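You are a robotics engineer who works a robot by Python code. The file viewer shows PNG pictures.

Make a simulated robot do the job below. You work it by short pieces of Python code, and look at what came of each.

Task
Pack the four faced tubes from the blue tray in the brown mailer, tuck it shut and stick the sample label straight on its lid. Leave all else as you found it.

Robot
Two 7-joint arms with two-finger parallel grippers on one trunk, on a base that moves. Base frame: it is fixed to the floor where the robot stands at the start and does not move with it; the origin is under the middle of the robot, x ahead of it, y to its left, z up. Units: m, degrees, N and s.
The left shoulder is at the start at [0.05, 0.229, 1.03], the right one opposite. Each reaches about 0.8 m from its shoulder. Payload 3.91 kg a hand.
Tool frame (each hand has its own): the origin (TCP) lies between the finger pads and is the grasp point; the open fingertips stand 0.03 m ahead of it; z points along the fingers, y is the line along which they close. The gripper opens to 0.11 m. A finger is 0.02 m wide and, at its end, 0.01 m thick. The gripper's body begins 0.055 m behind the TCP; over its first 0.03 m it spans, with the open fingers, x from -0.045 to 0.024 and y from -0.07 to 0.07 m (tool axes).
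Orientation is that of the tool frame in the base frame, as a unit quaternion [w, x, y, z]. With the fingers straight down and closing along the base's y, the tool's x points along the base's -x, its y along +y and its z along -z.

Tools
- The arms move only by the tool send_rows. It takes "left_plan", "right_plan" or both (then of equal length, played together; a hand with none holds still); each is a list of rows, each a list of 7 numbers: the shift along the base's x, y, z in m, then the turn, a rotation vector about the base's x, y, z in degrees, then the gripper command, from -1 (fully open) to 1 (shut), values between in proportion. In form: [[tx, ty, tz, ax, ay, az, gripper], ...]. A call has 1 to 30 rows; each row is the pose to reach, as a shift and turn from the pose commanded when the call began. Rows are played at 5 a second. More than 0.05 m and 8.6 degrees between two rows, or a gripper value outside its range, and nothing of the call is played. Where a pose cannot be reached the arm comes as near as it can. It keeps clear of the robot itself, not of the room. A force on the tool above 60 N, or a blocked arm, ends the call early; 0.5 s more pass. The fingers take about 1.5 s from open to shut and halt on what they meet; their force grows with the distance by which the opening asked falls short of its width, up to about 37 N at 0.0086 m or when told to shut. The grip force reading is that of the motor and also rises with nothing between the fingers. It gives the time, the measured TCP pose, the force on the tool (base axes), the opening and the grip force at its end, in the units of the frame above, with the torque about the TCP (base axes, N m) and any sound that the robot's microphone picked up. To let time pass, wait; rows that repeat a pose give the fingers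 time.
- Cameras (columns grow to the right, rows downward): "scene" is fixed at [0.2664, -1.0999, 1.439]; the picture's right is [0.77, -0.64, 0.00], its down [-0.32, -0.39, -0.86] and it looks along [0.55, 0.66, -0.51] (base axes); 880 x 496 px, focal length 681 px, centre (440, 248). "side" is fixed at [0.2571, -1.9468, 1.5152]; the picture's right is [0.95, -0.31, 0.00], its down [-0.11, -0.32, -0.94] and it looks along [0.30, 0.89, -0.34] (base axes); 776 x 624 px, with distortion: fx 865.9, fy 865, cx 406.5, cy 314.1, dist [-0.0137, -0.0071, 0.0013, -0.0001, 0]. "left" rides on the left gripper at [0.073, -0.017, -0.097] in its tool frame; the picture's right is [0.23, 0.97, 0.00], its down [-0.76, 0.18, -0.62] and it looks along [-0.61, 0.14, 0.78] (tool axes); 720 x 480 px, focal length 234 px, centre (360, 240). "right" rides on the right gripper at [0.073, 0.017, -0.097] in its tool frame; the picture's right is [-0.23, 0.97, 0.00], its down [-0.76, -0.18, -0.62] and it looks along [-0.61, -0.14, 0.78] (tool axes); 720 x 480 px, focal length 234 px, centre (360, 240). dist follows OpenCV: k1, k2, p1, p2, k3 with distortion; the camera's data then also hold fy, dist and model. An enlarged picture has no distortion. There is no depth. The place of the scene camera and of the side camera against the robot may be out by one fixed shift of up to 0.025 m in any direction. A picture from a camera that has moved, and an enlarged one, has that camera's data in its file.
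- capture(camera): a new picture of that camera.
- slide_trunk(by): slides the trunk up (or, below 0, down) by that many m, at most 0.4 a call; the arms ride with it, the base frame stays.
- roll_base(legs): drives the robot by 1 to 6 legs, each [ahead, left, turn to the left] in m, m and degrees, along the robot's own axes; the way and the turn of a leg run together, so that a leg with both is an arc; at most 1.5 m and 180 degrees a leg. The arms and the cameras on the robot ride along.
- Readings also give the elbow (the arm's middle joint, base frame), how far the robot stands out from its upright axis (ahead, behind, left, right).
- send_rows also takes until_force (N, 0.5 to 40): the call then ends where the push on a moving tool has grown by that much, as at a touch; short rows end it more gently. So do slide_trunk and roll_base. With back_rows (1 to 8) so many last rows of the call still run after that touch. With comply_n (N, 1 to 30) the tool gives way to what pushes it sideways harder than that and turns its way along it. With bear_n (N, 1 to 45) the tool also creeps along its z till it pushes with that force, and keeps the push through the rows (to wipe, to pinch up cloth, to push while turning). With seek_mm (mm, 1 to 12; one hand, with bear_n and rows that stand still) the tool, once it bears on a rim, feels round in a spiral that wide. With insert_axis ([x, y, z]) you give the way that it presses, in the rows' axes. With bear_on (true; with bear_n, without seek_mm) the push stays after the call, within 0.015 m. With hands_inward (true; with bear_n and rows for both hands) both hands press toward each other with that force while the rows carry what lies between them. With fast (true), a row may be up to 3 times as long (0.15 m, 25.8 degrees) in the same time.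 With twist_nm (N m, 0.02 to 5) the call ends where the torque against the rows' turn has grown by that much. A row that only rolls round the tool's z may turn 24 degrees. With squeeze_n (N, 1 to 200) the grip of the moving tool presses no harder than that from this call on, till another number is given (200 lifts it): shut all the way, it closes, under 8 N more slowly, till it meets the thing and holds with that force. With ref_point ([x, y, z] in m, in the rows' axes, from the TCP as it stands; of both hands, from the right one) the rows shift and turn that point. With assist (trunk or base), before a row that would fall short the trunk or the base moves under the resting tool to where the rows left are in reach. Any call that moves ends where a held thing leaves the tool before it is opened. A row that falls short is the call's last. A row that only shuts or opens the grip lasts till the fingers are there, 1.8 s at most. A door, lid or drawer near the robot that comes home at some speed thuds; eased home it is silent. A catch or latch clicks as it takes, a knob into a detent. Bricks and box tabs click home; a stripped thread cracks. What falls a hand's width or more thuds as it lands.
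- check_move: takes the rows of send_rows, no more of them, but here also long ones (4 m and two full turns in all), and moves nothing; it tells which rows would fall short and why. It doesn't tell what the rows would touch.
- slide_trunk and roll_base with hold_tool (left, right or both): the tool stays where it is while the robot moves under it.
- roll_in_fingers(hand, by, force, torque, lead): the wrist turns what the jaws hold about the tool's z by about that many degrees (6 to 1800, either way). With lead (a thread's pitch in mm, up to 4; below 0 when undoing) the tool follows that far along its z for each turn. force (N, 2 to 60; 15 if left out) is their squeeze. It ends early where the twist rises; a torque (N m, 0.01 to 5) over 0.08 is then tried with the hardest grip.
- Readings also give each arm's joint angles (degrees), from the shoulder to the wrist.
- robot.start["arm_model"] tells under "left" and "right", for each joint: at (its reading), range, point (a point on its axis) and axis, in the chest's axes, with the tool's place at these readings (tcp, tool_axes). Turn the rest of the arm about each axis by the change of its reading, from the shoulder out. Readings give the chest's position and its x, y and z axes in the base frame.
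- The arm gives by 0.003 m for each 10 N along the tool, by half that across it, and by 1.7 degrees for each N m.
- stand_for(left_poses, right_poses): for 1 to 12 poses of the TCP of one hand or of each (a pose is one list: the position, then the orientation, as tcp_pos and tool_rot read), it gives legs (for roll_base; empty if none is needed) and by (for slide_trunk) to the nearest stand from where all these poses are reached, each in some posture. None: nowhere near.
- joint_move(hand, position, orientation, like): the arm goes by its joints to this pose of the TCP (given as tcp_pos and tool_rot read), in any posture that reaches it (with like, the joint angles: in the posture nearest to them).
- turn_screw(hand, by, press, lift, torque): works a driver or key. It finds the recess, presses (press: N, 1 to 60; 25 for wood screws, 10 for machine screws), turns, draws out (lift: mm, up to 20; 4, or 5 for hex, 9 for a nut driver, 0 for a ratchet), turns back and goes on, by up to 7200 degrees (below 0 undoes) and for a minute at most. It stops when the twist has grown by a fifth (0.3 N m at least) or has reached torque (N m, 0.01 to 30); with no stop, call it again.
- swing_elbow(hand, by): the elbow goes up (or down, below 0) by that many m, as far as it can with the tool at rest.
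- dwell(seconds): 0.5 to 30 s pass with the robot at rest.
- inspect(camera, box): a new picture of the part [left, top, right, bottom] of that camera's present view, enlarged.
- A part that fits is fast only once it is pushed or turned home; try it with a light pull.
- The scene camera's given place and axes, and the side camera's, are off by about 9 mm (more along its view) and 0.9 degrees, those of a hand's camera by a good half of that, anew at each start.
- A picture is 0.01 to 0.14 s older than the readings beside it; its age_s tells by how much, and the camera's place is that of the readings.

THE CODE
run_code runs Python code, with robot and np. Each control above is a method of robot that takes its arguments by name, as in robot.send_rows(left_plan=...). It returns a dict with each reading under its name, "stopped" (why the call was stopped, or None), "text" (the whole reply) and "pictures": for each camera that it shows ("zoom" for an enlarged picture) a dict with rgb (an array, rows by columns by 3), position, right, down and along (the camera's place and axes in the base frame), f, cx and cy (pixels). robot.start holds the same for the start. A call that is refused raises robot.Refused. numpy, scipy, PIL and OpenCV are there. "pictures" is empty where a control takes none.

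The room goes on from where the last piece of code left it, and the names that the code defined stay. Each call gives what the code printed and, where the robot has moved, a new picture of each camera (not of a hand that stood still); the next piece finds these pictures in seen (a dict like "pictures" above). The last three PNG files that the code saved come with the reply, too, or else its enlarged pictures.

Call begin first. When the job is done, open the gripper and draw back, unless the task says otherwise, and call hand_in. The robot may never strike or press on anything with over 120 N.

Request:
begin()

```text
The code runs in /workdir/runs/start0.
clock: 0.0
left_tcp_pos: [0.4566, 0.1208, 1.0468]
left_tool_rot: [0.0, 0.0, 1.0, 0.0]
left_force: [0.5, -0.9, -0.1]
left_wrist_torque: [-0.02, 0.07, -0.01]
left_width: 0.1098
left_grip_force: 0.0
left_joint angles: [106.1, 28.1, -74.4, 87.4, -75.7, 113.3, -115.7]
left_elbow: [0.3202, 0.3571, 1.1161]
right_tcp_pos: [0.3719, -0.2985, 1.0174]
right_tool_rot: [0.001, 0.0, 1.0, 0.001]
right_force: [-0.5, 0.4, 0.9]
right_wrist_torque: [-0.03, 0.03, 0.0]
right_width: 0.1102
right_grip_force: 0.1
right_joint angles: [105.0, 64.7, -73.1, 112.2, -71.1, 115.2, -127.2]
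right_elbow: [0.1928, -0.4999, 1.0741]
trunk travel left (down, up): [-0.25, 0.253]
robot x, y, heading: [-0.0001, 0.0013, 0.1]
stands out: [0.502, 0.295, 0.427, 0.568]
chest position: [-0.0, 0.0007, 1.0305]
chest axes: [[1.0, 0.0, 0.0], [0.0, 1.0, 0.0], [0.0, 0.0, 1.0]]
at 0 s; pictures: scene, right, left, side
```

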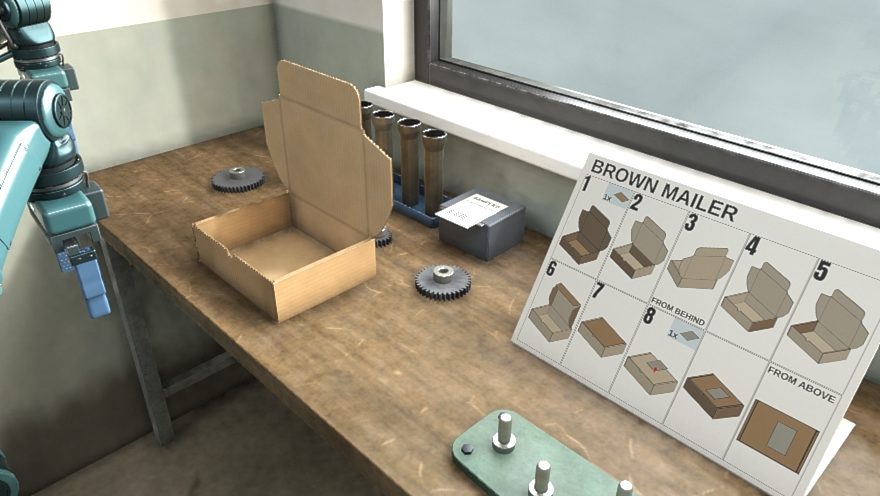

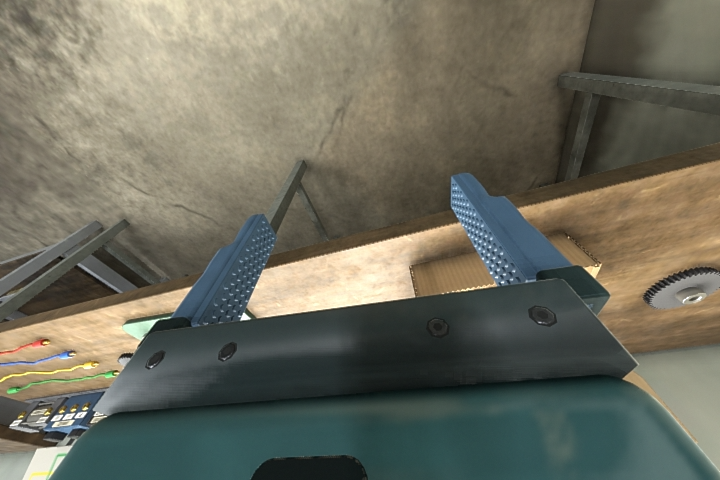

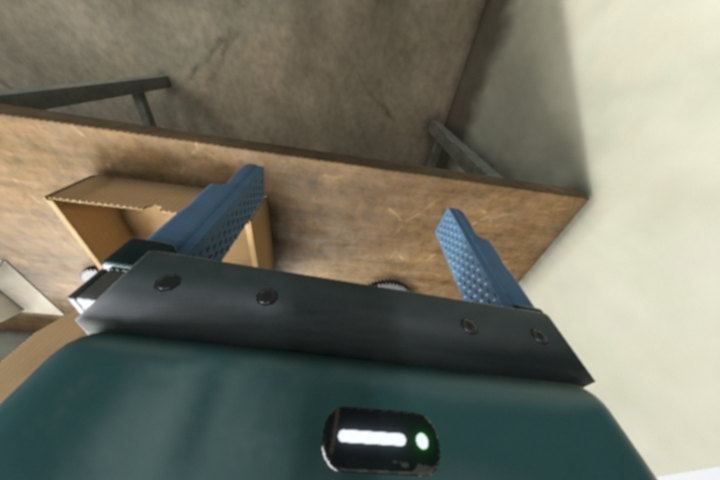

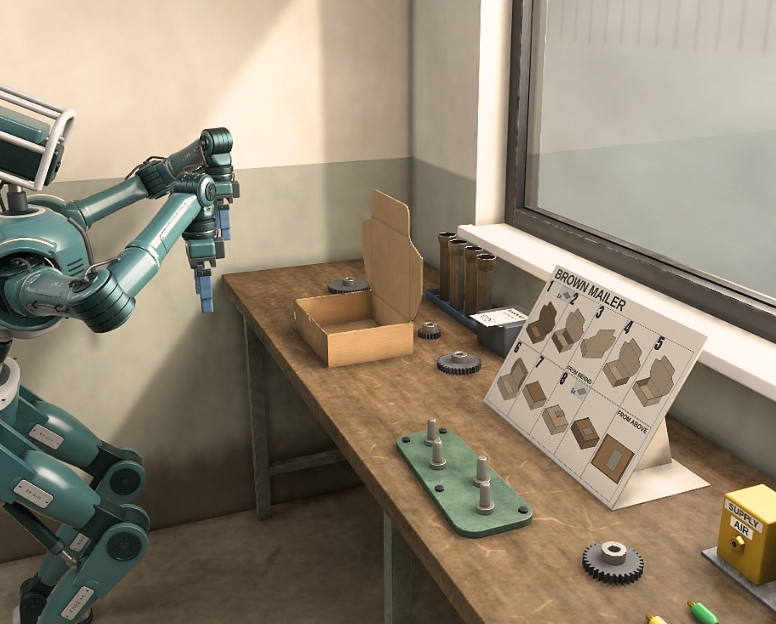

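```python
from PIL import Image
import cv2
def sv(name,pic):
    Image.fromarray(pic['rgb'] if isinstance(pic,dict) else pic).save(name+'.png')
def zoom(cam,box,name=None):
    r=robot.inspect(camera=cam,box=box)
    p=r['pictures']['zoom']
    if name: sv(name,p)
    return p
z1=zoom('scene',[500,140,880,496],'z1')
z2=zoom('scene',[170,40,420,340],'z2')
z3=zoom('scene',[340,80,560,310],'z3')
print(robot.start.keys())
print(robot.start['arm_model'])
for k,p in robot.start['pictures'].items():
    print(k,{a:b for a,b in p.items() if a!='rgb'})
print({a:b for a,b in z1.items() if a!='rgb'},z1['rgb'].shape)
```

```text
dict_keys(['stopped', 'text', 'clock', 'left_tcp_pos', 'left_tool_rot', 'left_force', 'left_wrist_torque', 'left_width', 'left_grip_force', 'left_joint angles', 'left_elbow', 'right_tcp_pos', 'right_tool_rot', 'right_force', 'right_wrist_torque', 'right_width', 'right_grip_force', 'right_joint angles', 'right_elbow', 'trunk travel left (down, up)', 'robot x, y, heading', 'stands out', 'chest position', 'chest axes', 'pictures', 'arm_model'])
{'left': {'at': [106.09, 28.06, -74.37, 87.37, -75.71, 113.28, -115.74], 'range': [[-66.0, 170.0], [-23.0, 147.0], [-147.0, 147.0], [2.0, 144.0], [-164.0, 164.0], [-115.0, 115.0], [-172.0, 172.0]], 'point': [[0.05, 0.1646, 0.0], [0.05, 0.229, 0.0], [0.1289, 0.2728, 0.0227], [0.32, 0.3578, 0.0835], [0.375, 0.2886, 0.126], [0.4564, 0.1198, 0.2066], [0.4564, 0.1198, 0.1516]], 'axis': [[0.0, -1.0, 0.0], [-0.2772, 0.0, 0.9608], [-0.8479, -0.4704, -0.2446], [0.3887, -0.2378, -0.8901], [-0.3992, 0.8273, -0.3953], [0.9007, 0.4345, -0.0001], [0.0, 0.0001, 1.0]], 'slides': [False, False, False, False, False, False, False], 'tcp': [0.4564, 0.1198, 0.0166], 'tool_axes': [[-1.0, -0.0003, 0.0], [-0.0003, 1.0, -0.0001], [0.0, -0.0001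, -1.0]]}, 'right': {'at': [105.02, 64.66, -73.14, 112.2, -71.11, 115.16, -127.25], 'range': [[-66.0, 170.0], [-23.0, 147.0], [-147.0, 147.0], [2.0, 144.0], [-164.0, 164.0], [-115.0, 115.0], [-172.0, 172.0]], 'point': [[0.05, -0.1646, 0.0], [0.05, -0.229, 0.0], [0.0884, -0.3131, 0.0103], [0.1933, -0.501, 0.0445], [0.2593, -0.4454, 0.0911], [0.3711, -0.2984, 0.1779], [0.3711, -0.2984, 0.1229]], 'axis': [[0.0, -1.0, 0.0], [0.2592, 0.0, -0.9658], [0.4134, -0.9038, 0.1109], [-0.5013, -0.1242, 0.8563], [0.5477, 0.7207, 0.4251], [-0.7961, 0.6051, -0.0001], [0.0001, -0.0001, -1.0]], 'slides': [False, False, False, False, False, False, False], 'tcp': [0.3711, -0.2985, -0.0121], 'tool_axes': [[-1.0, -0.0001, -0.0001], [-0.0001, 1.0, -0.0001], [0.0001, -0.0001, -1.0]]}}
scene {'position': array([ 0.2664, -1.0999,  1.439 ]), 'right': array([ 0.7699, -0.6382,  0.    ]), 'down': array([-0.3228, -0.3894, -0.8627]), 'along': array([ 0.5506,  0.6642, -0.5057]), 'f': 681.4, 'cx': 440.0, 'cy': 248.0, 'age_s': 0.035}
right {'position': array([ 0.2987, -0.2812,  1.1159]), 'right': array([2.261e-01, 9.741e-01, 8.000e-04]), 'down': array([ 0.7626, -0.1774,  0.6221]), 'along': array([ 0.6061, -0.14  , -0.7829]), 'f': 234.4, 'cx': 360.0, 'cy': 240.0, 'age_s': 0.044}
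left {'position': array([0.3825, 0.1037, 1.1449]), 'right': array([-0.2277,  0.9738,  0.001 ]), 'down': array([0.7612, 0.1773, 0.6239]), 'along': array([ 0.6072,  0.1428, -0.7816]), 'f': 234.4, 'cx': 360.0, 'cy': 240.0, 'age_s': 0.033}
side {'position': array([ 0.2571, -1.9468,  1.5152]), 'right': array([ 0.9494, -0.3142,  0.    ]), 'down': array([-0.1068, -0.3227, -0.9405]), 'along': array([ 0.2955,  0.8928, -0.3399]), 'f': 865.9, 'cx': 406.5, 'cy': 314.1, 'fy': 865.0, 'dist': array([-0.0137, -0.0071,  0.0013, -0.0001,  0.    ]), 'model': 'radial', 'age_s': 0.041}
{'position': array([ 0.2664, -1.0999,  1.439 ]), 'right': array([ 0.7699, -0.6382,  0.    ]), 'down': array([-0.3228, -0.3894, -0.8627]), 'along': array([ 0.5506,  0.6642, -0.5057]), 'f': 949.3, 'cx': 267.0, 'cy': 150.5, 'age_s': 0.035} (496, 880, 3)
at 0 s; pictures: z1.png, z2.png, z3.png
```

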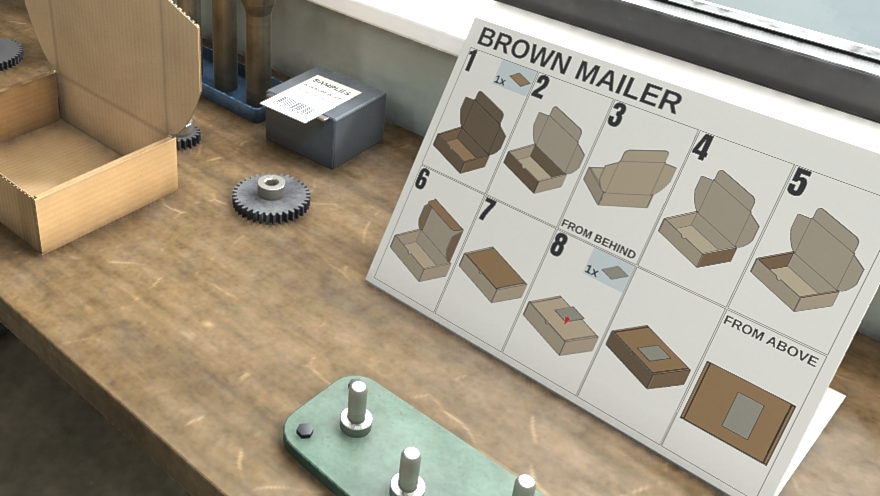

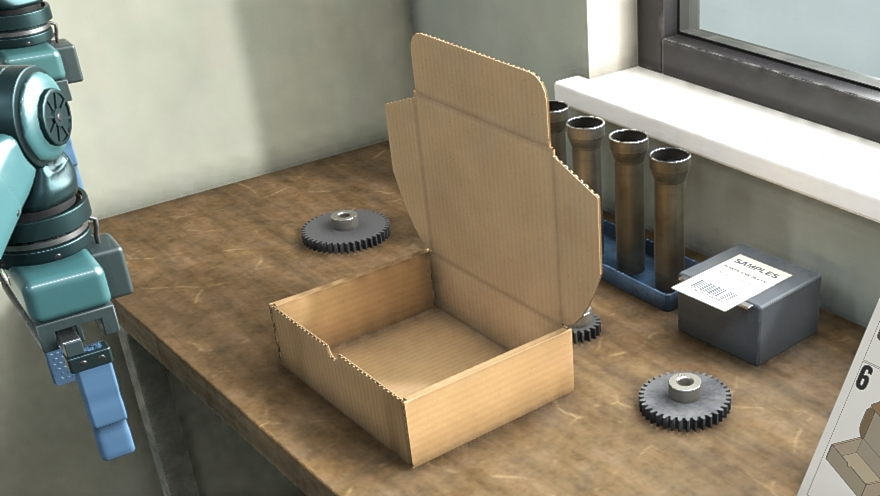

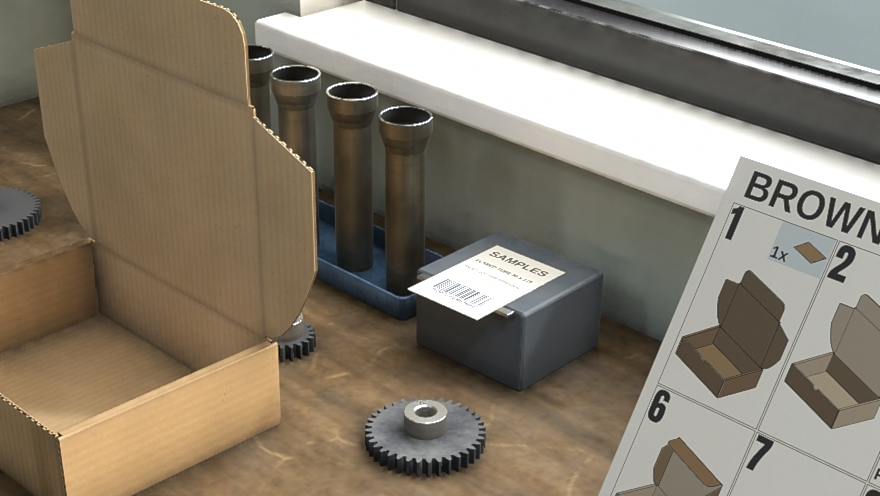

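```python
z1=zoom('scene',[515,270,715,400],'z1')
z2=zoom('scene',[670,340,850,490],'z2')
z3=zoom('scene',[425,175,535,255],'z3')
```

```text
at 0 s; pictures: z1.png, z2.png, z3.png
```

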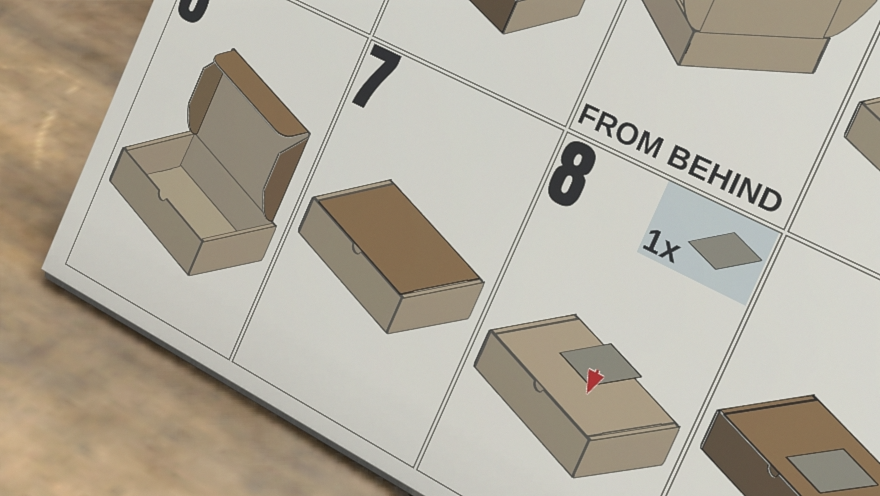

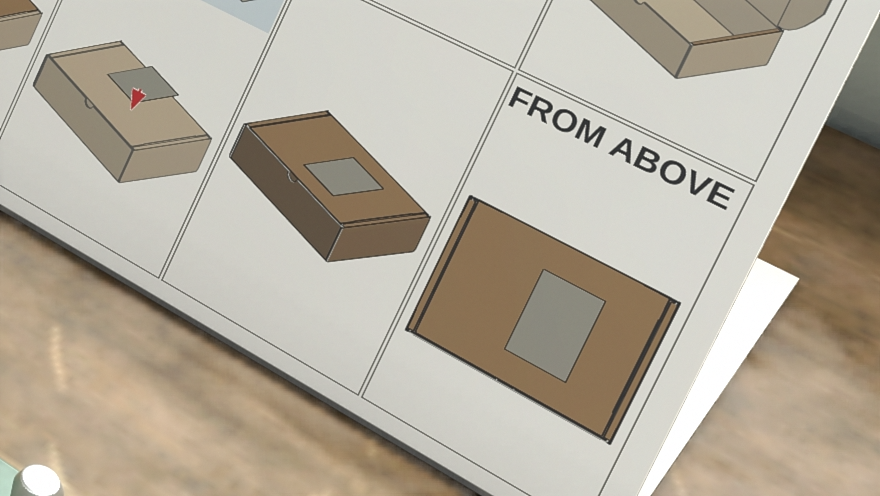

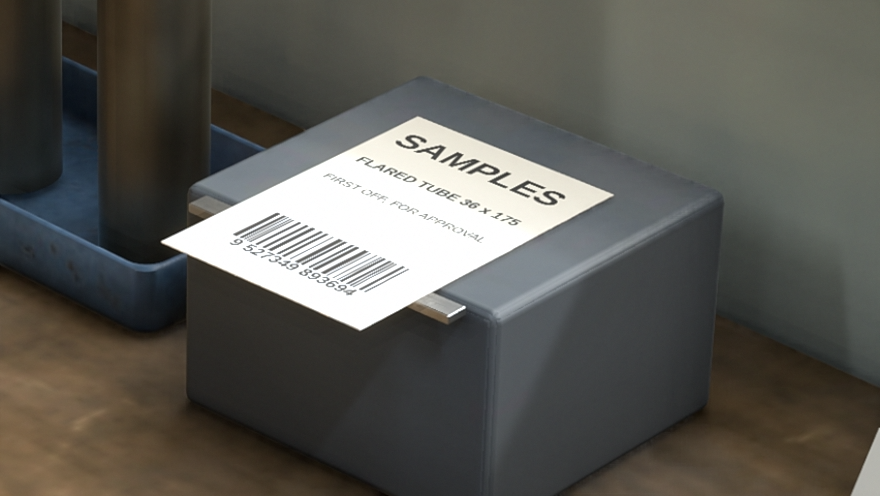

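```python
z4=zoom('side',[280,175,460,385],'z1')
z5=zoom('side',[400,210,550,370],'z2')
z6=zoom('scene',[550,175,880,370],'z3')
```

```text
at 0 s; pictures: z1.png, z2.png, z3.png
```

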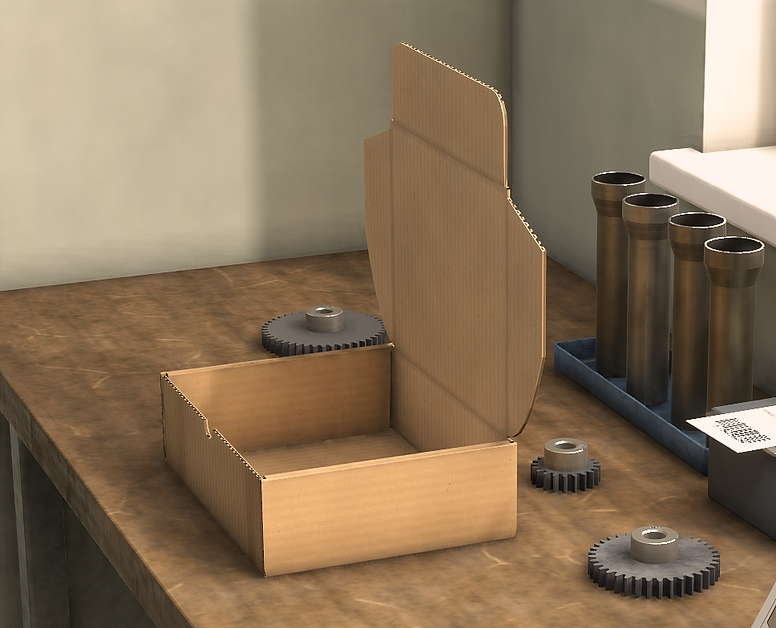

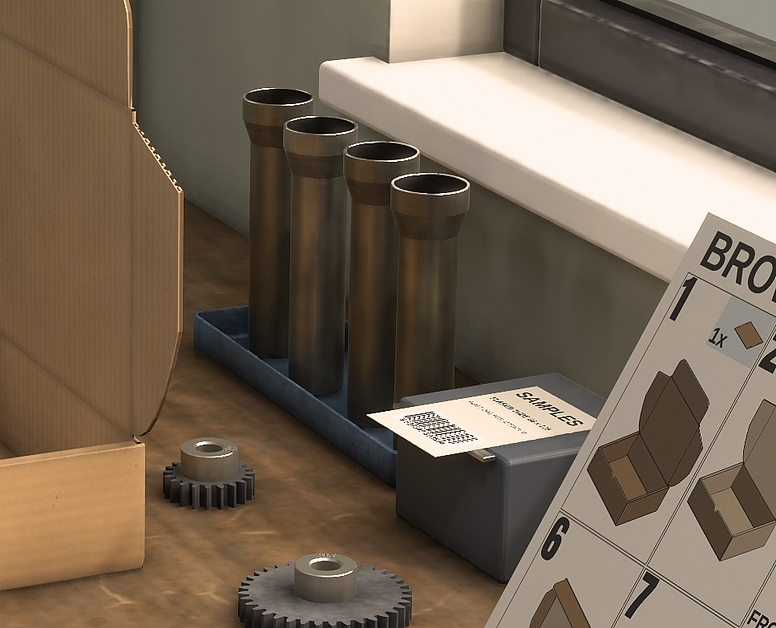

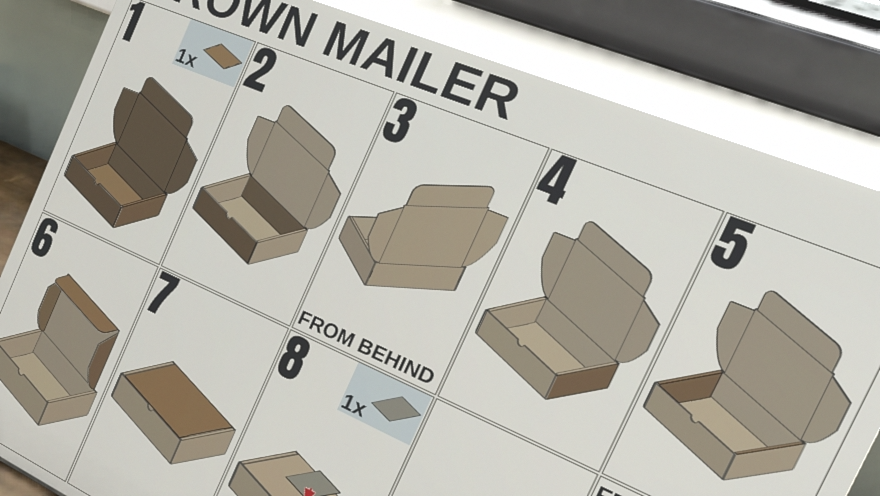

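```python
from scipy.spatial.transform import Rotation as Rot
np.set_printoptions(precision=4,suppress=True,linewidth=150)
def ray(p,u,v):
    if 'dist' in p and p.get('dist') is not None:
        K=np.array([[p['f'],0,p['cx']],[0,p.get('fy',p['f']),p['cy']],[0,0,1]])
        x,y=cv2.undistortPoints(np.array([[[u,v]]],float),K,np.array(p['dist'],float))[0,0]
    else:
        x,y=(u-p['cx'])/p['f'],(v-p['cy'])/p['f']
    d=np.array(p['along'])+x*np.array(p['right'])+y*np.array(p['down'])
    return np.array(p['position'],float),d/np.linalg.norm(d)
def proj(p,X):
    d=np.array(X,float)-p['position']
    z=d@p['along']
    return np.array([p['cx']+p['f']*(d@p['right'])/z,p['cy']+p.get('fy',p['f'])*(d@p['down'])/z])
def tri(*obs):
    A=np.zeros((3,3));b=np.zeros(3);rs=[]
    for p,u,v in obs:
        o,d=ray(p,u,v);M=np.eye(3)-np.outer(d,d);A+=M;b+=M@o;rs.append((o,M))
    X=np.linalg.solve(A,b)
    return X,max(np.linalg.norm(M@(X-o)) for o,M in rs)
def onz(p,u,v,z):
    o,d=ray(p,u,v);return o+d*(z-o[2])/d[2]
def onplane(p,u,v,P,n):
    o,d=ray(p,u,v);n=np.array(n,float);return o+d*((np.array(P)-o)@n)/(d@n)
A0=zoom('scene',[170,40,420,340]); B0=z4; A1=zoom('scene',[340,80,560,310]); B1=z5
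pts={'FR top':((406,400),(263,478)),'FR bot':((414,465),(266,575)),'FL top':((271,304),(162,374)),'BR top':((571,328),(515,439)),'BR bot':((574,390),(517,536)),'BL top':((430,250),(391,345)),'BLin bot':((436,306),(391,427)),
'lidL crease':((416,97),(392,123)),'lidR crease':((552,150),(508,192)),'wingR tip':((599,195),(545,250)),'wingL tip':((386,103),(364,139)),'notch':((334,357),(210,436)),'gear big':((344,214),(324,311))}
for k,(a,b) in pts.items(): print(k,*tri((A0,*a),(B0,*b)))
pts={'t4':((406,117),(430,184)),'t3':((352,91),(382,151)),'t2':((296,73),(321,125)),'lab FL':((408,286),(367,414)),'lab FR':((476,320),(436,456)),'lab BL':((497,245),(535,387)),'disp FRb':((522,390),(503,581)),'gear':((425,410),(325,564)),'sill':((257,22),(322,63))}
for k,(a,b) in pts.items(): print(k,*tri((A1,*a),(B1,*b)))
```

```text
FR top [ 0.6521 -0.2091  0.827 ] 0.0015608978128912518
FR bot [ 0.6513 -0.2089  0.7487] 0.0006127303890283787
FL top [0.6406 0.1098 0.8057] 0.002240545800379896
BR top [ 0.8471 -0.2136  0.8382] 0.0033586481239743548
BR bot [ 0.8506 -0.2078  0.7555] 0.0026189184575726534
BL top [0.8357 0.08   0.8239] 0.0056055568794781754
BLin bot [0.8319 0.0733 0.7502] 0.003951707476224714
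lidL crease [0.833  0.0601 1.0244] 0.006554242876249332
lidR crease [ 0.8493 -0.1926  1.029 ] 0.0072622571489528885
wingR tip [ 0.8527 -0.2661  1.0039] 0.006793494653265791
wingL tip [0.8331 0.1446 0.9935] 0.008904704029277188
notch [ 0.6469 -0.0483  0.8041] 0.0016293473324913922
gear big [0.8587 0.3966 0.7579] 0.006547230163297479
t4 [ 1.0658 -0.1149  0.9474] 0.007010197346040651
t3 [ 1.0712 -0.0264  0.9453] 0.007941394982814301
t2 [1.0603 0.0506 0.9442] 0.00863753081517929
lab FL [ 0.9886 -0.2107  0.8389] 0.006037253299829333
lab FR [ 0.9956 -0.2939  0.8396] 0.0040319882902761
lab BL [ 1.0986 -0.2059  0.8424] 0.00645942338438376
disp FRb [ 1.0295 -0.3178  0.7681] 0.004314400466335316
gear [ 0.9201 -0.3171  0.7919] 0.0037524571332257944
sill [1.1254 0.2141 0.9425] 0.00931935343610417
at 0 s; pictures: 011_zoom.png, 012_zoom.png
```

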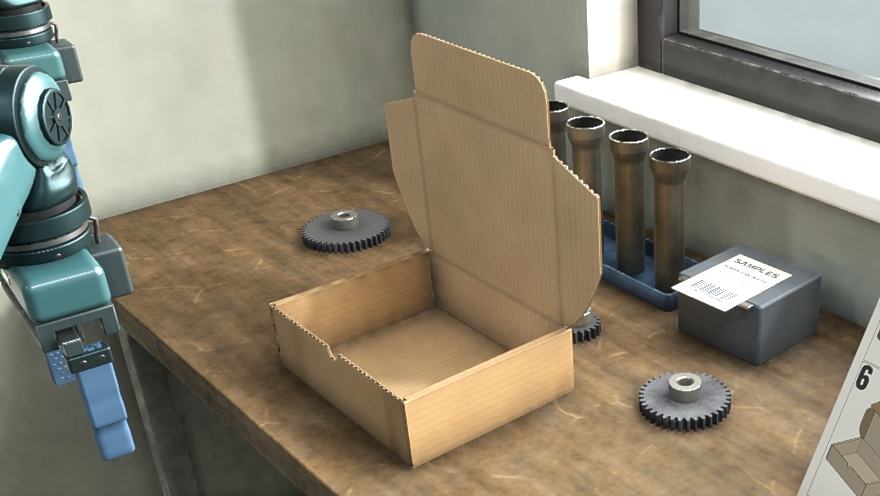

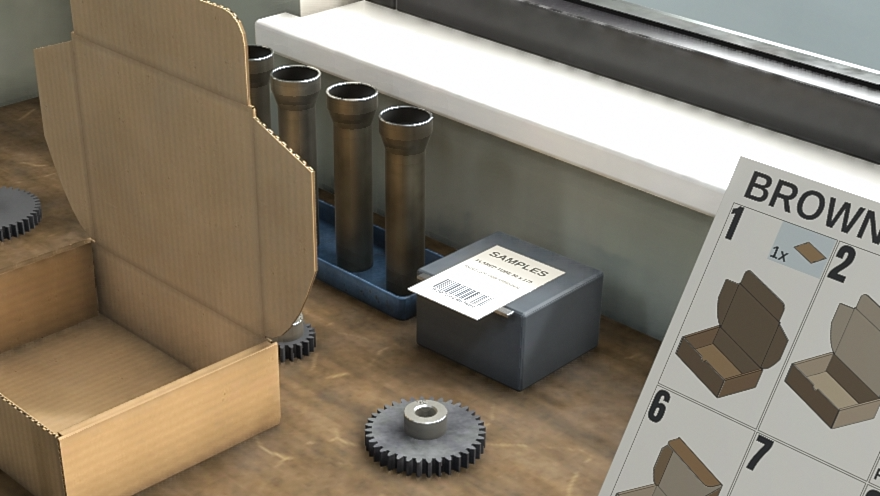

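```python
S=dict(robot.start)
def upd(r):
    for k,v in r.items():
        if k!='pictures': S[k]=v
    return r
def q2R(q): return Rot.from_quat([q[1],q[2],q[3],q[0]]).as_matrix()
def R2q(R):
    q=Rot.from_matrix(R).as_quat(); return [float(q[3]),float(q[0]),float(q[1]),float(q[2])]
def pos(h): return np.array(S[h+'_tcp_pos'],float)
def rot(h): return q2R(S[h+'_tool_rot'])
def frame(z,y):
    z=np.array(z,float);z/=np.linalg.norm(z);y=np.array(y,float);y=y-z*(y@z);y/=np.linalg.norm(y)
    return np.column_stack([np.cross(y,z),y,z])
def Rx(a): return Rot.from_euler('x',a,degrees=True).as_matrix()
def Ry(a): return Rot.from_euler('y',a,degrees=True).as_matrix()
def Rz(a): return Rot.from_euler('z',a,degrees=True).as_matrix()
DOWN=frame([0,0,-1],[0,1,0])
G={'left':-1.0,'right':-1.0}
def gw(w): return float(np.clip(1-2*w/0.11,-1,1))
def st(hs=('left','right')):
    for h in hs:
        R=rot(h)
        print(h,'p',pos(h),'z',R[:,2].round(3),'y',R[:,1].round(3),'F',S[h+'_force'],'T',S[h+'_wrist_torque'],'w',S[h+'_width'],'gf',S[h+'_grip_force'],'\n   q',S[h+'_joint angles'],'el',S[h+'_elbow'])
    print('t',S['clock'],'stopped',S['stopped'],'base',S['robot x, y, heading'],'chest',S['chest position'])
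def interp(p0,R0,p1,R1,n):
    rv=Rot.from_matrix(R1@R0.T).as_rotvec()
    return [(p0+(p1-p0)*k/n,Rot.from_rotvec(rv*k/n).as_matrix()@R0) for k in range(1,n+1)]
def nsteps(p0,R0,p1,R1,ds,da):
    return max(1,int(np.ceil(np.linalg.norm(p1-p0)/ds)),int(np.ceil(np.degrees(Rot.from_matrix(R1@R0.T).magnitude())/da)))
def torows(h,poses,g=None):
    p0,R0=pos(h),rot(h);g=G[h] if g is None else g
    return [[*map(float,p-p0),*map(float,np.degrees(Rot.from_matrix(R@R0.T).as_rotvec())),float(g)] for p,R in poses]
def tell(r):
    t=r['text']
    keep=[l for l in t.split('\n') if not any(l.startswith(k) for k in ('left_','right_','clock','trunk travel','robot x','stands out','chest '))]
    keep=[l for l in keep if not (l.startswith('at ') and 'pictures' in l and len(l)<60)]
    if keep: print('  >>',' | '.join(keep))
def play(L=None,Rr=None,**kw):
    n=len(L or Rr)
    for i in range(0,n,30):
        a={}
        if L: a['left_plan']=torows('left',L[i:i+30])
        if Rr: a['right_plan']=torows('right',Rr[i:i+30])
        r=upd(robot.send_rows(**a,**kw));tell(r)
        if r['stopped']: print('STOPPED',r['stopped']);break
    return r
def path(h,wps,ds=0.035,da=7):
    p,R=pos(h),rot(h);out=[]
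    for p1,R1 in wps:
        p1=p if p1 is None else np.array(p1,float);R1=R if R1 is None else R1
        out+=interp(p,R,p1,R1,nsteps(p,R,p1,R1,ds,da));p,R=p1,R1
    return out
def mv(h,p=None,R=None,g=None,ds=0.035,da=7,via=(),**kw):
    if g is not None: G[h]=g
    P=path(h,list(via)+[(p,R)],ds,da)
    return play(P if h=='left' else None,P if h=='right' else None,**kw)
def mv2(pl,Rl,pr,Rr,ds=0.035,da=7,**kw):
    pl=np.array(pl,float);pr=np.array(pr,float)
    n=max(nsteps(pos('left'),rot('left'),pl,Rl,ds,da),nsteps(pos('right'),rot('right'),pr,Rr,ds,da))
    return play(interp(pos('left'),rot('left'),pl,Rl,n),interp(pos('right'),rot('right'),pr,Rr,n),**kw)
def grip(h,g,n=2,**kw):
    G[h]=g
    r=upd(robot.send_rows(**{h+'_plan':[[0,0,0,0,0,0,float(g)]]*n},**kw));tell(r);return r
def chk(h,wps,ds=0.08,da=15):
    P=path(h,wps,ds,da)
    r=robot.check_move(**{h+'_plan':torows(h,P[:30])});print(r['text']);return r
def cap(c): 
    r=robot.capture(camera=c);return r['pictures'][c]
z=zoom('side',[0,250,440,624],'z1')
sc=robot.start['pictures']['scene'];sd=robot.start['pictures']['side']
print('edge scene',onz(sc,98,218,0.75),onz(sc,250,357,0.75),onz(sc,405,494,0.75))
print('edge side',onz(sd,222,275,0.75),onz(sd,488,622,0.75))
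for u,v in [(145,480),(148,550),(85,260),(20,385),(70,420)]: print(u,v,onplane(sd,u,v,[0,0.1,0],[0,1,0]),onplane(sd,u,v,[0,-0.1,0],[0,1,0]))
print(robot.stand_for(left_poses=[[1.065,0.125,0.93,0,0,1,0],[1.065,-0.115,0.93,0,0,1,0],[1.065,-0.115,1.0,0,0,1,0]])['text'])
```

```text
edge scene [0.5292 0.3757 0.75  ] [ 0.5707 -0.2652  0.75  ] [ 0.599  -0.6308  0.75  ]
edge side [0.5091 0.5612 0.75  ] [ 0.6505 -1.0984  0.75  ]
145 480 [0.2304 0.1    0.3649] [ 0.233  -0.1     0.4773]
148 550 [0.2172 0.1    0.1563] [ 0.2211 -0.1     0.2891]
85 260 [0.1557 0.1    0.9572] [ 0.1656 -0.1     1.0118]
20 385 [-0.0238  0.1     0.6677] [ 0.0036 -0.1     0.7505]
70 420 [0.074  0.1    0.5605] [ 0.0919 -0.1     0.6538]
legs: [[0.3, -0.075, 0.0], [0.0, 0.0, -60.0]]
by: 0.1
at 0 s; pictures: scene, side, z1.png
```

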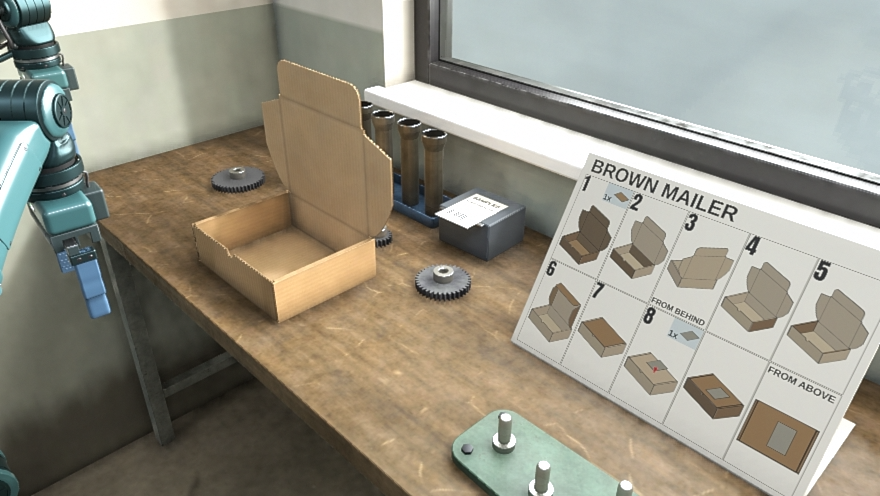

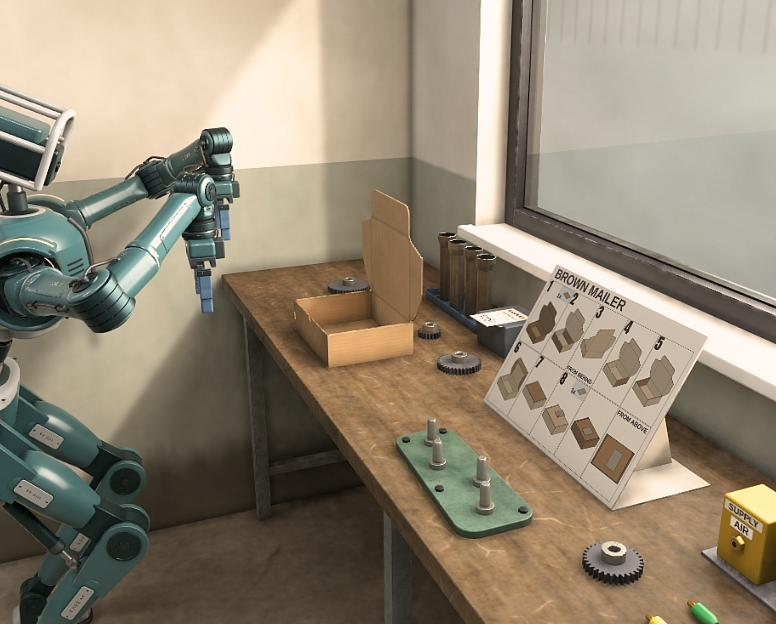

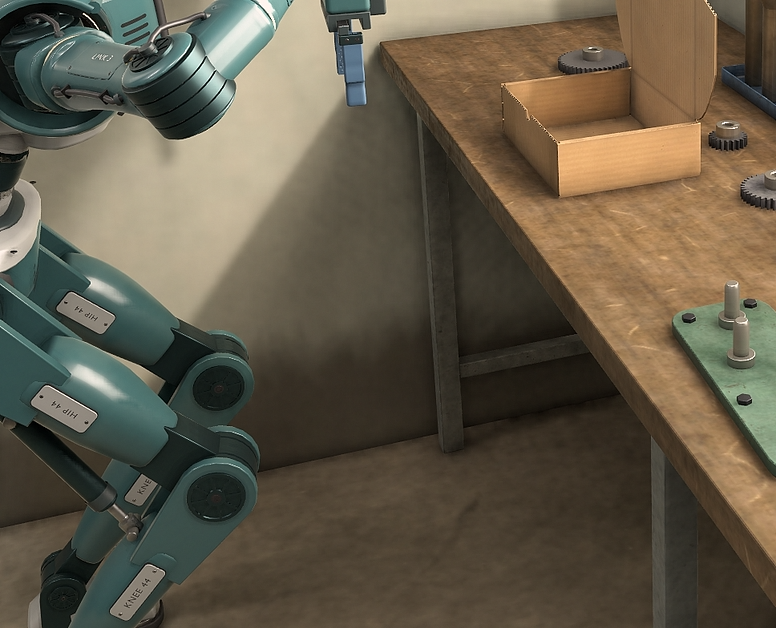

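```python
r=upd(robot.slide_trunk(by=0.15));tell(r)
r=upd(robot.roll_base(legs=[[0.15,-0.04,0]]));tell(r);st()
VIEWS={'left':[],'right':[]}
def snap(h,name=None):
    r=upd(robot.capture(camera=h));p=dict(r['pictures'][h]);p['tp']=pos(h);p['tR']=rot(h);p['h']=h
    if name: sv(name,p)
    return p
mv('right',[0.62,-0.2,1.10],Ry(-15)@DOWN)
st(['right'])
p=snap('right','z1');VIEWS['right'].append(p)
print({a:b for a,b in p.items() if a!='rgb'})
```

```text
left p [0.6059 0.0784 1.196 ] z [ 0.  0. -1.] y [0. 1. 0.] F [-0.2, 0.3, 0.0] T [-0.02, 0.01, 0.02] w 0.1098 gf 0.0 
   q [106.0, 28.0, -74.2, 87.4, -75.8, 113.4, -115.7] el [0.4716, 0.3171, 1.2635]
right p [ 0.5203 -0.3408  1.1673] z [ 0.002  0.002 -1.   ] y [0.002 1.    0.002] F [0.7, -0.5, 0.3] T [-0.03, -0.01, -0.04] w 0.1102 gf 0.1 
   q [104.6, 64.6, -72.7, 112.3, -71.2, 115.3, -127.2] el [0.345, -0.5392, 1.2227]
t 4.2 stopped None base [0.1502, -0.0403, -0.2] chest [0.1492, -0.0402, 1.1798]
  >> right joints allow a turn about the tool's z of: [280.0, -50.0]
right p [ 0.6173 -0.2002  1.0998] z [ 0.256  0.001 -0.967] y [-0.004  1.    -0.001] F [-0.7, -0.7, -1.3] T [0.02, -0.02, -0.02] w 0.1102 gf 0.0 
   q [99.5, 42.0, -82.5, 107.9, -92.5, 95.0, -114.8] el [0.4399, -0.4621, 1.2244]
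t 6.0 stopped None base [0.1507, -0.0405, -0.2] chest [0.1491, -0.0404, 1.1798]
{'position': array([ 0.5237, -0.1835,  1.1752]), 'right': array([0.2162, 0.9747, 0.0574]), 'down': array([ 0.5774, -0.175 ,  0.7975]), 'along': array([ 0.7873, -0.1393, -0.6006]), 'f': 234.4, 'cx': 360.0, 'cy': 240.0, 'age_s': 0.023, 'tp': array([ 0.6173, -0.2002,  1.0998]), 'tR': array([[-0.9667, -0.004 ,  0.2558],
       [-0.004 ,  1.    ,  0.0005],
       [-0.2558, -0.0005, -0.9667]]), 'h': 'right'}
at 6 s; pictures: scene, right, left, side, z1.png
```

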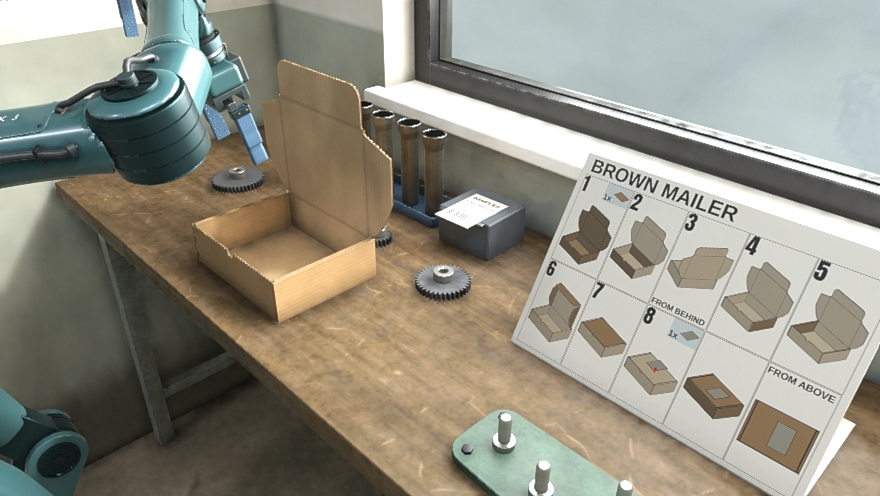

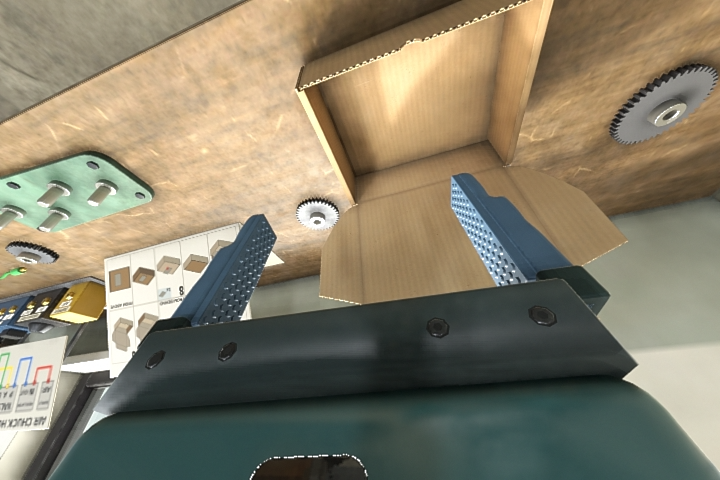

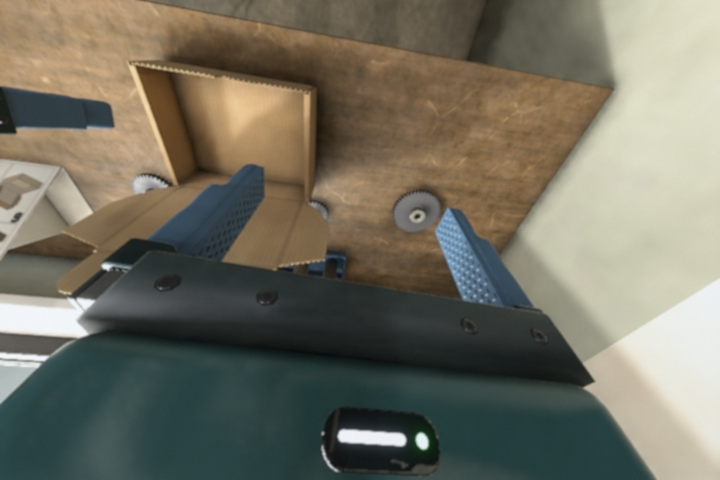

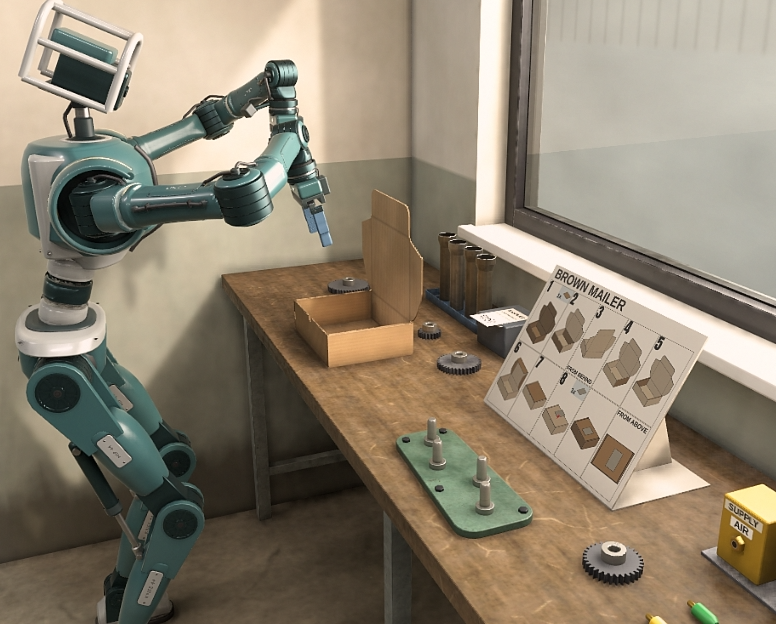

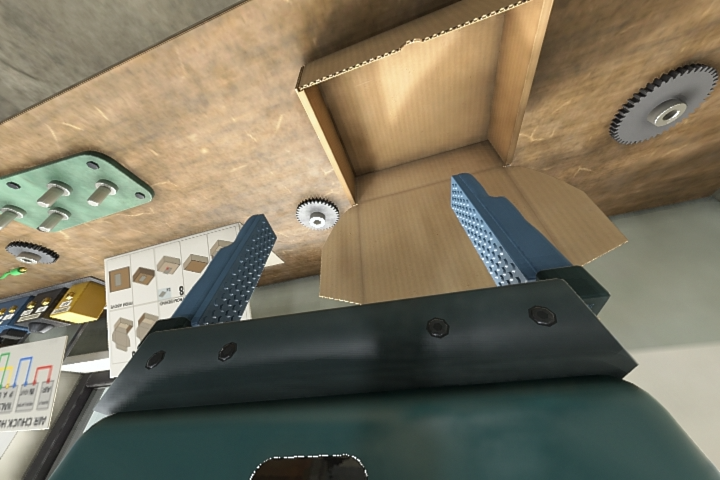

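```python
mv('left',[0.6,0.25,1.15],Ry(-5)@DOWN)
VIEWS['left'].append(snap('left'))
for p,R in [([0.60,-0.06,1.05],DOWN),([0.66,-0.06,0.98],Ry(-10)@DOWN),([0.66,-0.02,1.08],Rz(-25)@Ry(-10)@DOWN),([0.66,-0.25,1.02],Rz(30)@Ry(-10)@DOWN),([0.70,-0.34,1.0],Rz(65)@Ry(-5)@DOWN),([0.70,-0.38,1.05],Rz(25)@Ry(-20)@DOWN),([0.58,-0.33,1.12],Rz(10)@Ry(-5)@DOWN)]:
    r=mv('right',p,R)
    if r['stopped']: break
    upd(robot.dwell(seconds=0.5))
    VIEWS['right'].append(snap('right'))
for p,R in [([0.60,0.0,1.05],DOWN),([0.66,-0.05,1.0],Rz(15)@Ry(-10)@DOWN),([0.66,0.1,1.05],Rz(-25)@Ry(-10)@DOWN),([0.70,0.22,1.0],Rz(-60)@Ry(-5)@DOWN),([0.70,0.28,1.05],Rz(-25)@Ry(-20)@DOWN),([0.6,0.2,1.15],DOWN)]:
    r=mv('left',p,R)
    if r['stopped']: break
    upd(robot.dwell(seconds=0.5))
    VIEWS['left'].append(snap('left'))
st()
def mont(ps,name,cols=2):
    ims=[p['rgb'] if isinstance(p,dict) else p for p in ps]
    while len(ims)%cols: ims.append(np.zeros_like(ims[0]))
    sv(name,np.vstack([np.hstack(ims[i:i+cols]) for i in range(0,len(ims),cols)]))
mont(VIEWS['right'][1:7],'z1');mont(VIEWS['left'][1:7],'z2')
```

```text
>> left joints allow a turn about the tool's z of: [30.0, -310.0]
  >> right joints allow a turn about the tool's z of: [280.0, -60.0]
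  >> right joints allow a turn about the tool's z of: [300.0, -60.0]
  >> right joints allow a turn about the tool's z of: [260.0, -80.0]
  >> right joints allow a turn about the tool's z of: [330.0, -10.0]
  >> right hand out of reach, approached as far as the arm can: row 2 (row 2: joint 7 at its end (1 is at the shoulder); short by 0.01 m and 4.0 degrees) | right joints allow a turn about the tool's z of: [340.0, 0.0]
  >> right hand out of reach, approached as far as the arm can: row 1 (row 1: joint 7 at its end (1 is at the shoulder); short by 0.016 m and 2.0 degrees) | right joints allow a turn about the tool's z of: [340.0, 0.0]
  >> right joints allow a turn about the tool's z of: [310.0, -30.0]
  >> left joints allow a turn about the tool's z of: [60.0, -300.0]
  >> left joints allow a turn about the tool's z of: [70.0, -260.0]
  >> left joints allow a turn about the tool's z of: [20.0, -320.0]
  >> left hand out of reach, approached as far as the arm can: row 3 (row 3: joint 7 at its end (1 is at the shoulder); short by 0.005 m and 2.0 degrees) | left joints allow a turn about the tool's z of: [0.0, -340.0]
  >> left hand out of reach, approached as far as the arm can: row 4 (row 4: joint 7 at its end (1 is at the shoulder); short by 0.018 m and 3.0 degrees) | left joints allow a turn about the tool's z of: [0.0, -340.0]
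  >> left joints allow a turn about the tool's z of: [40.0, -310.0]
left p [0.5973 0.198  1.1494] z [ 0.002 -0.002 -1.   ] y [-0.004  1.    -0.002] F [0.1, -0.3, 0.1] T [0.0, -0.03, -0.03] w 0.1098 gf 0.0 
   q [106.5, 49.8, -83.8, 99.1, -76.1, 106.6, -127.8] el [0.4051, 0.412, 1.2485]
right p [ 0.5788 -0.3282  1.1195] z [ 0.081  0.015 -0.997] y [-0.172  0.985  0.001] F [0.4, -1.1, 0.3] T [0.01, -0.01, -0.01] w 0.1102 gf 0.0 
   q [107.1, 62.2, -87.9, 108.7, -79.6, 99.8, -142.4] el [0.3563, -0.5362, 1.2342]
t 31.3 stopped None base [0.1507, -0.0404, -0.2] chest [0.1498, -0.0405, 1.1864]
at 31 s; pictures: scene, right, left, side, z1.png, z2.png
```

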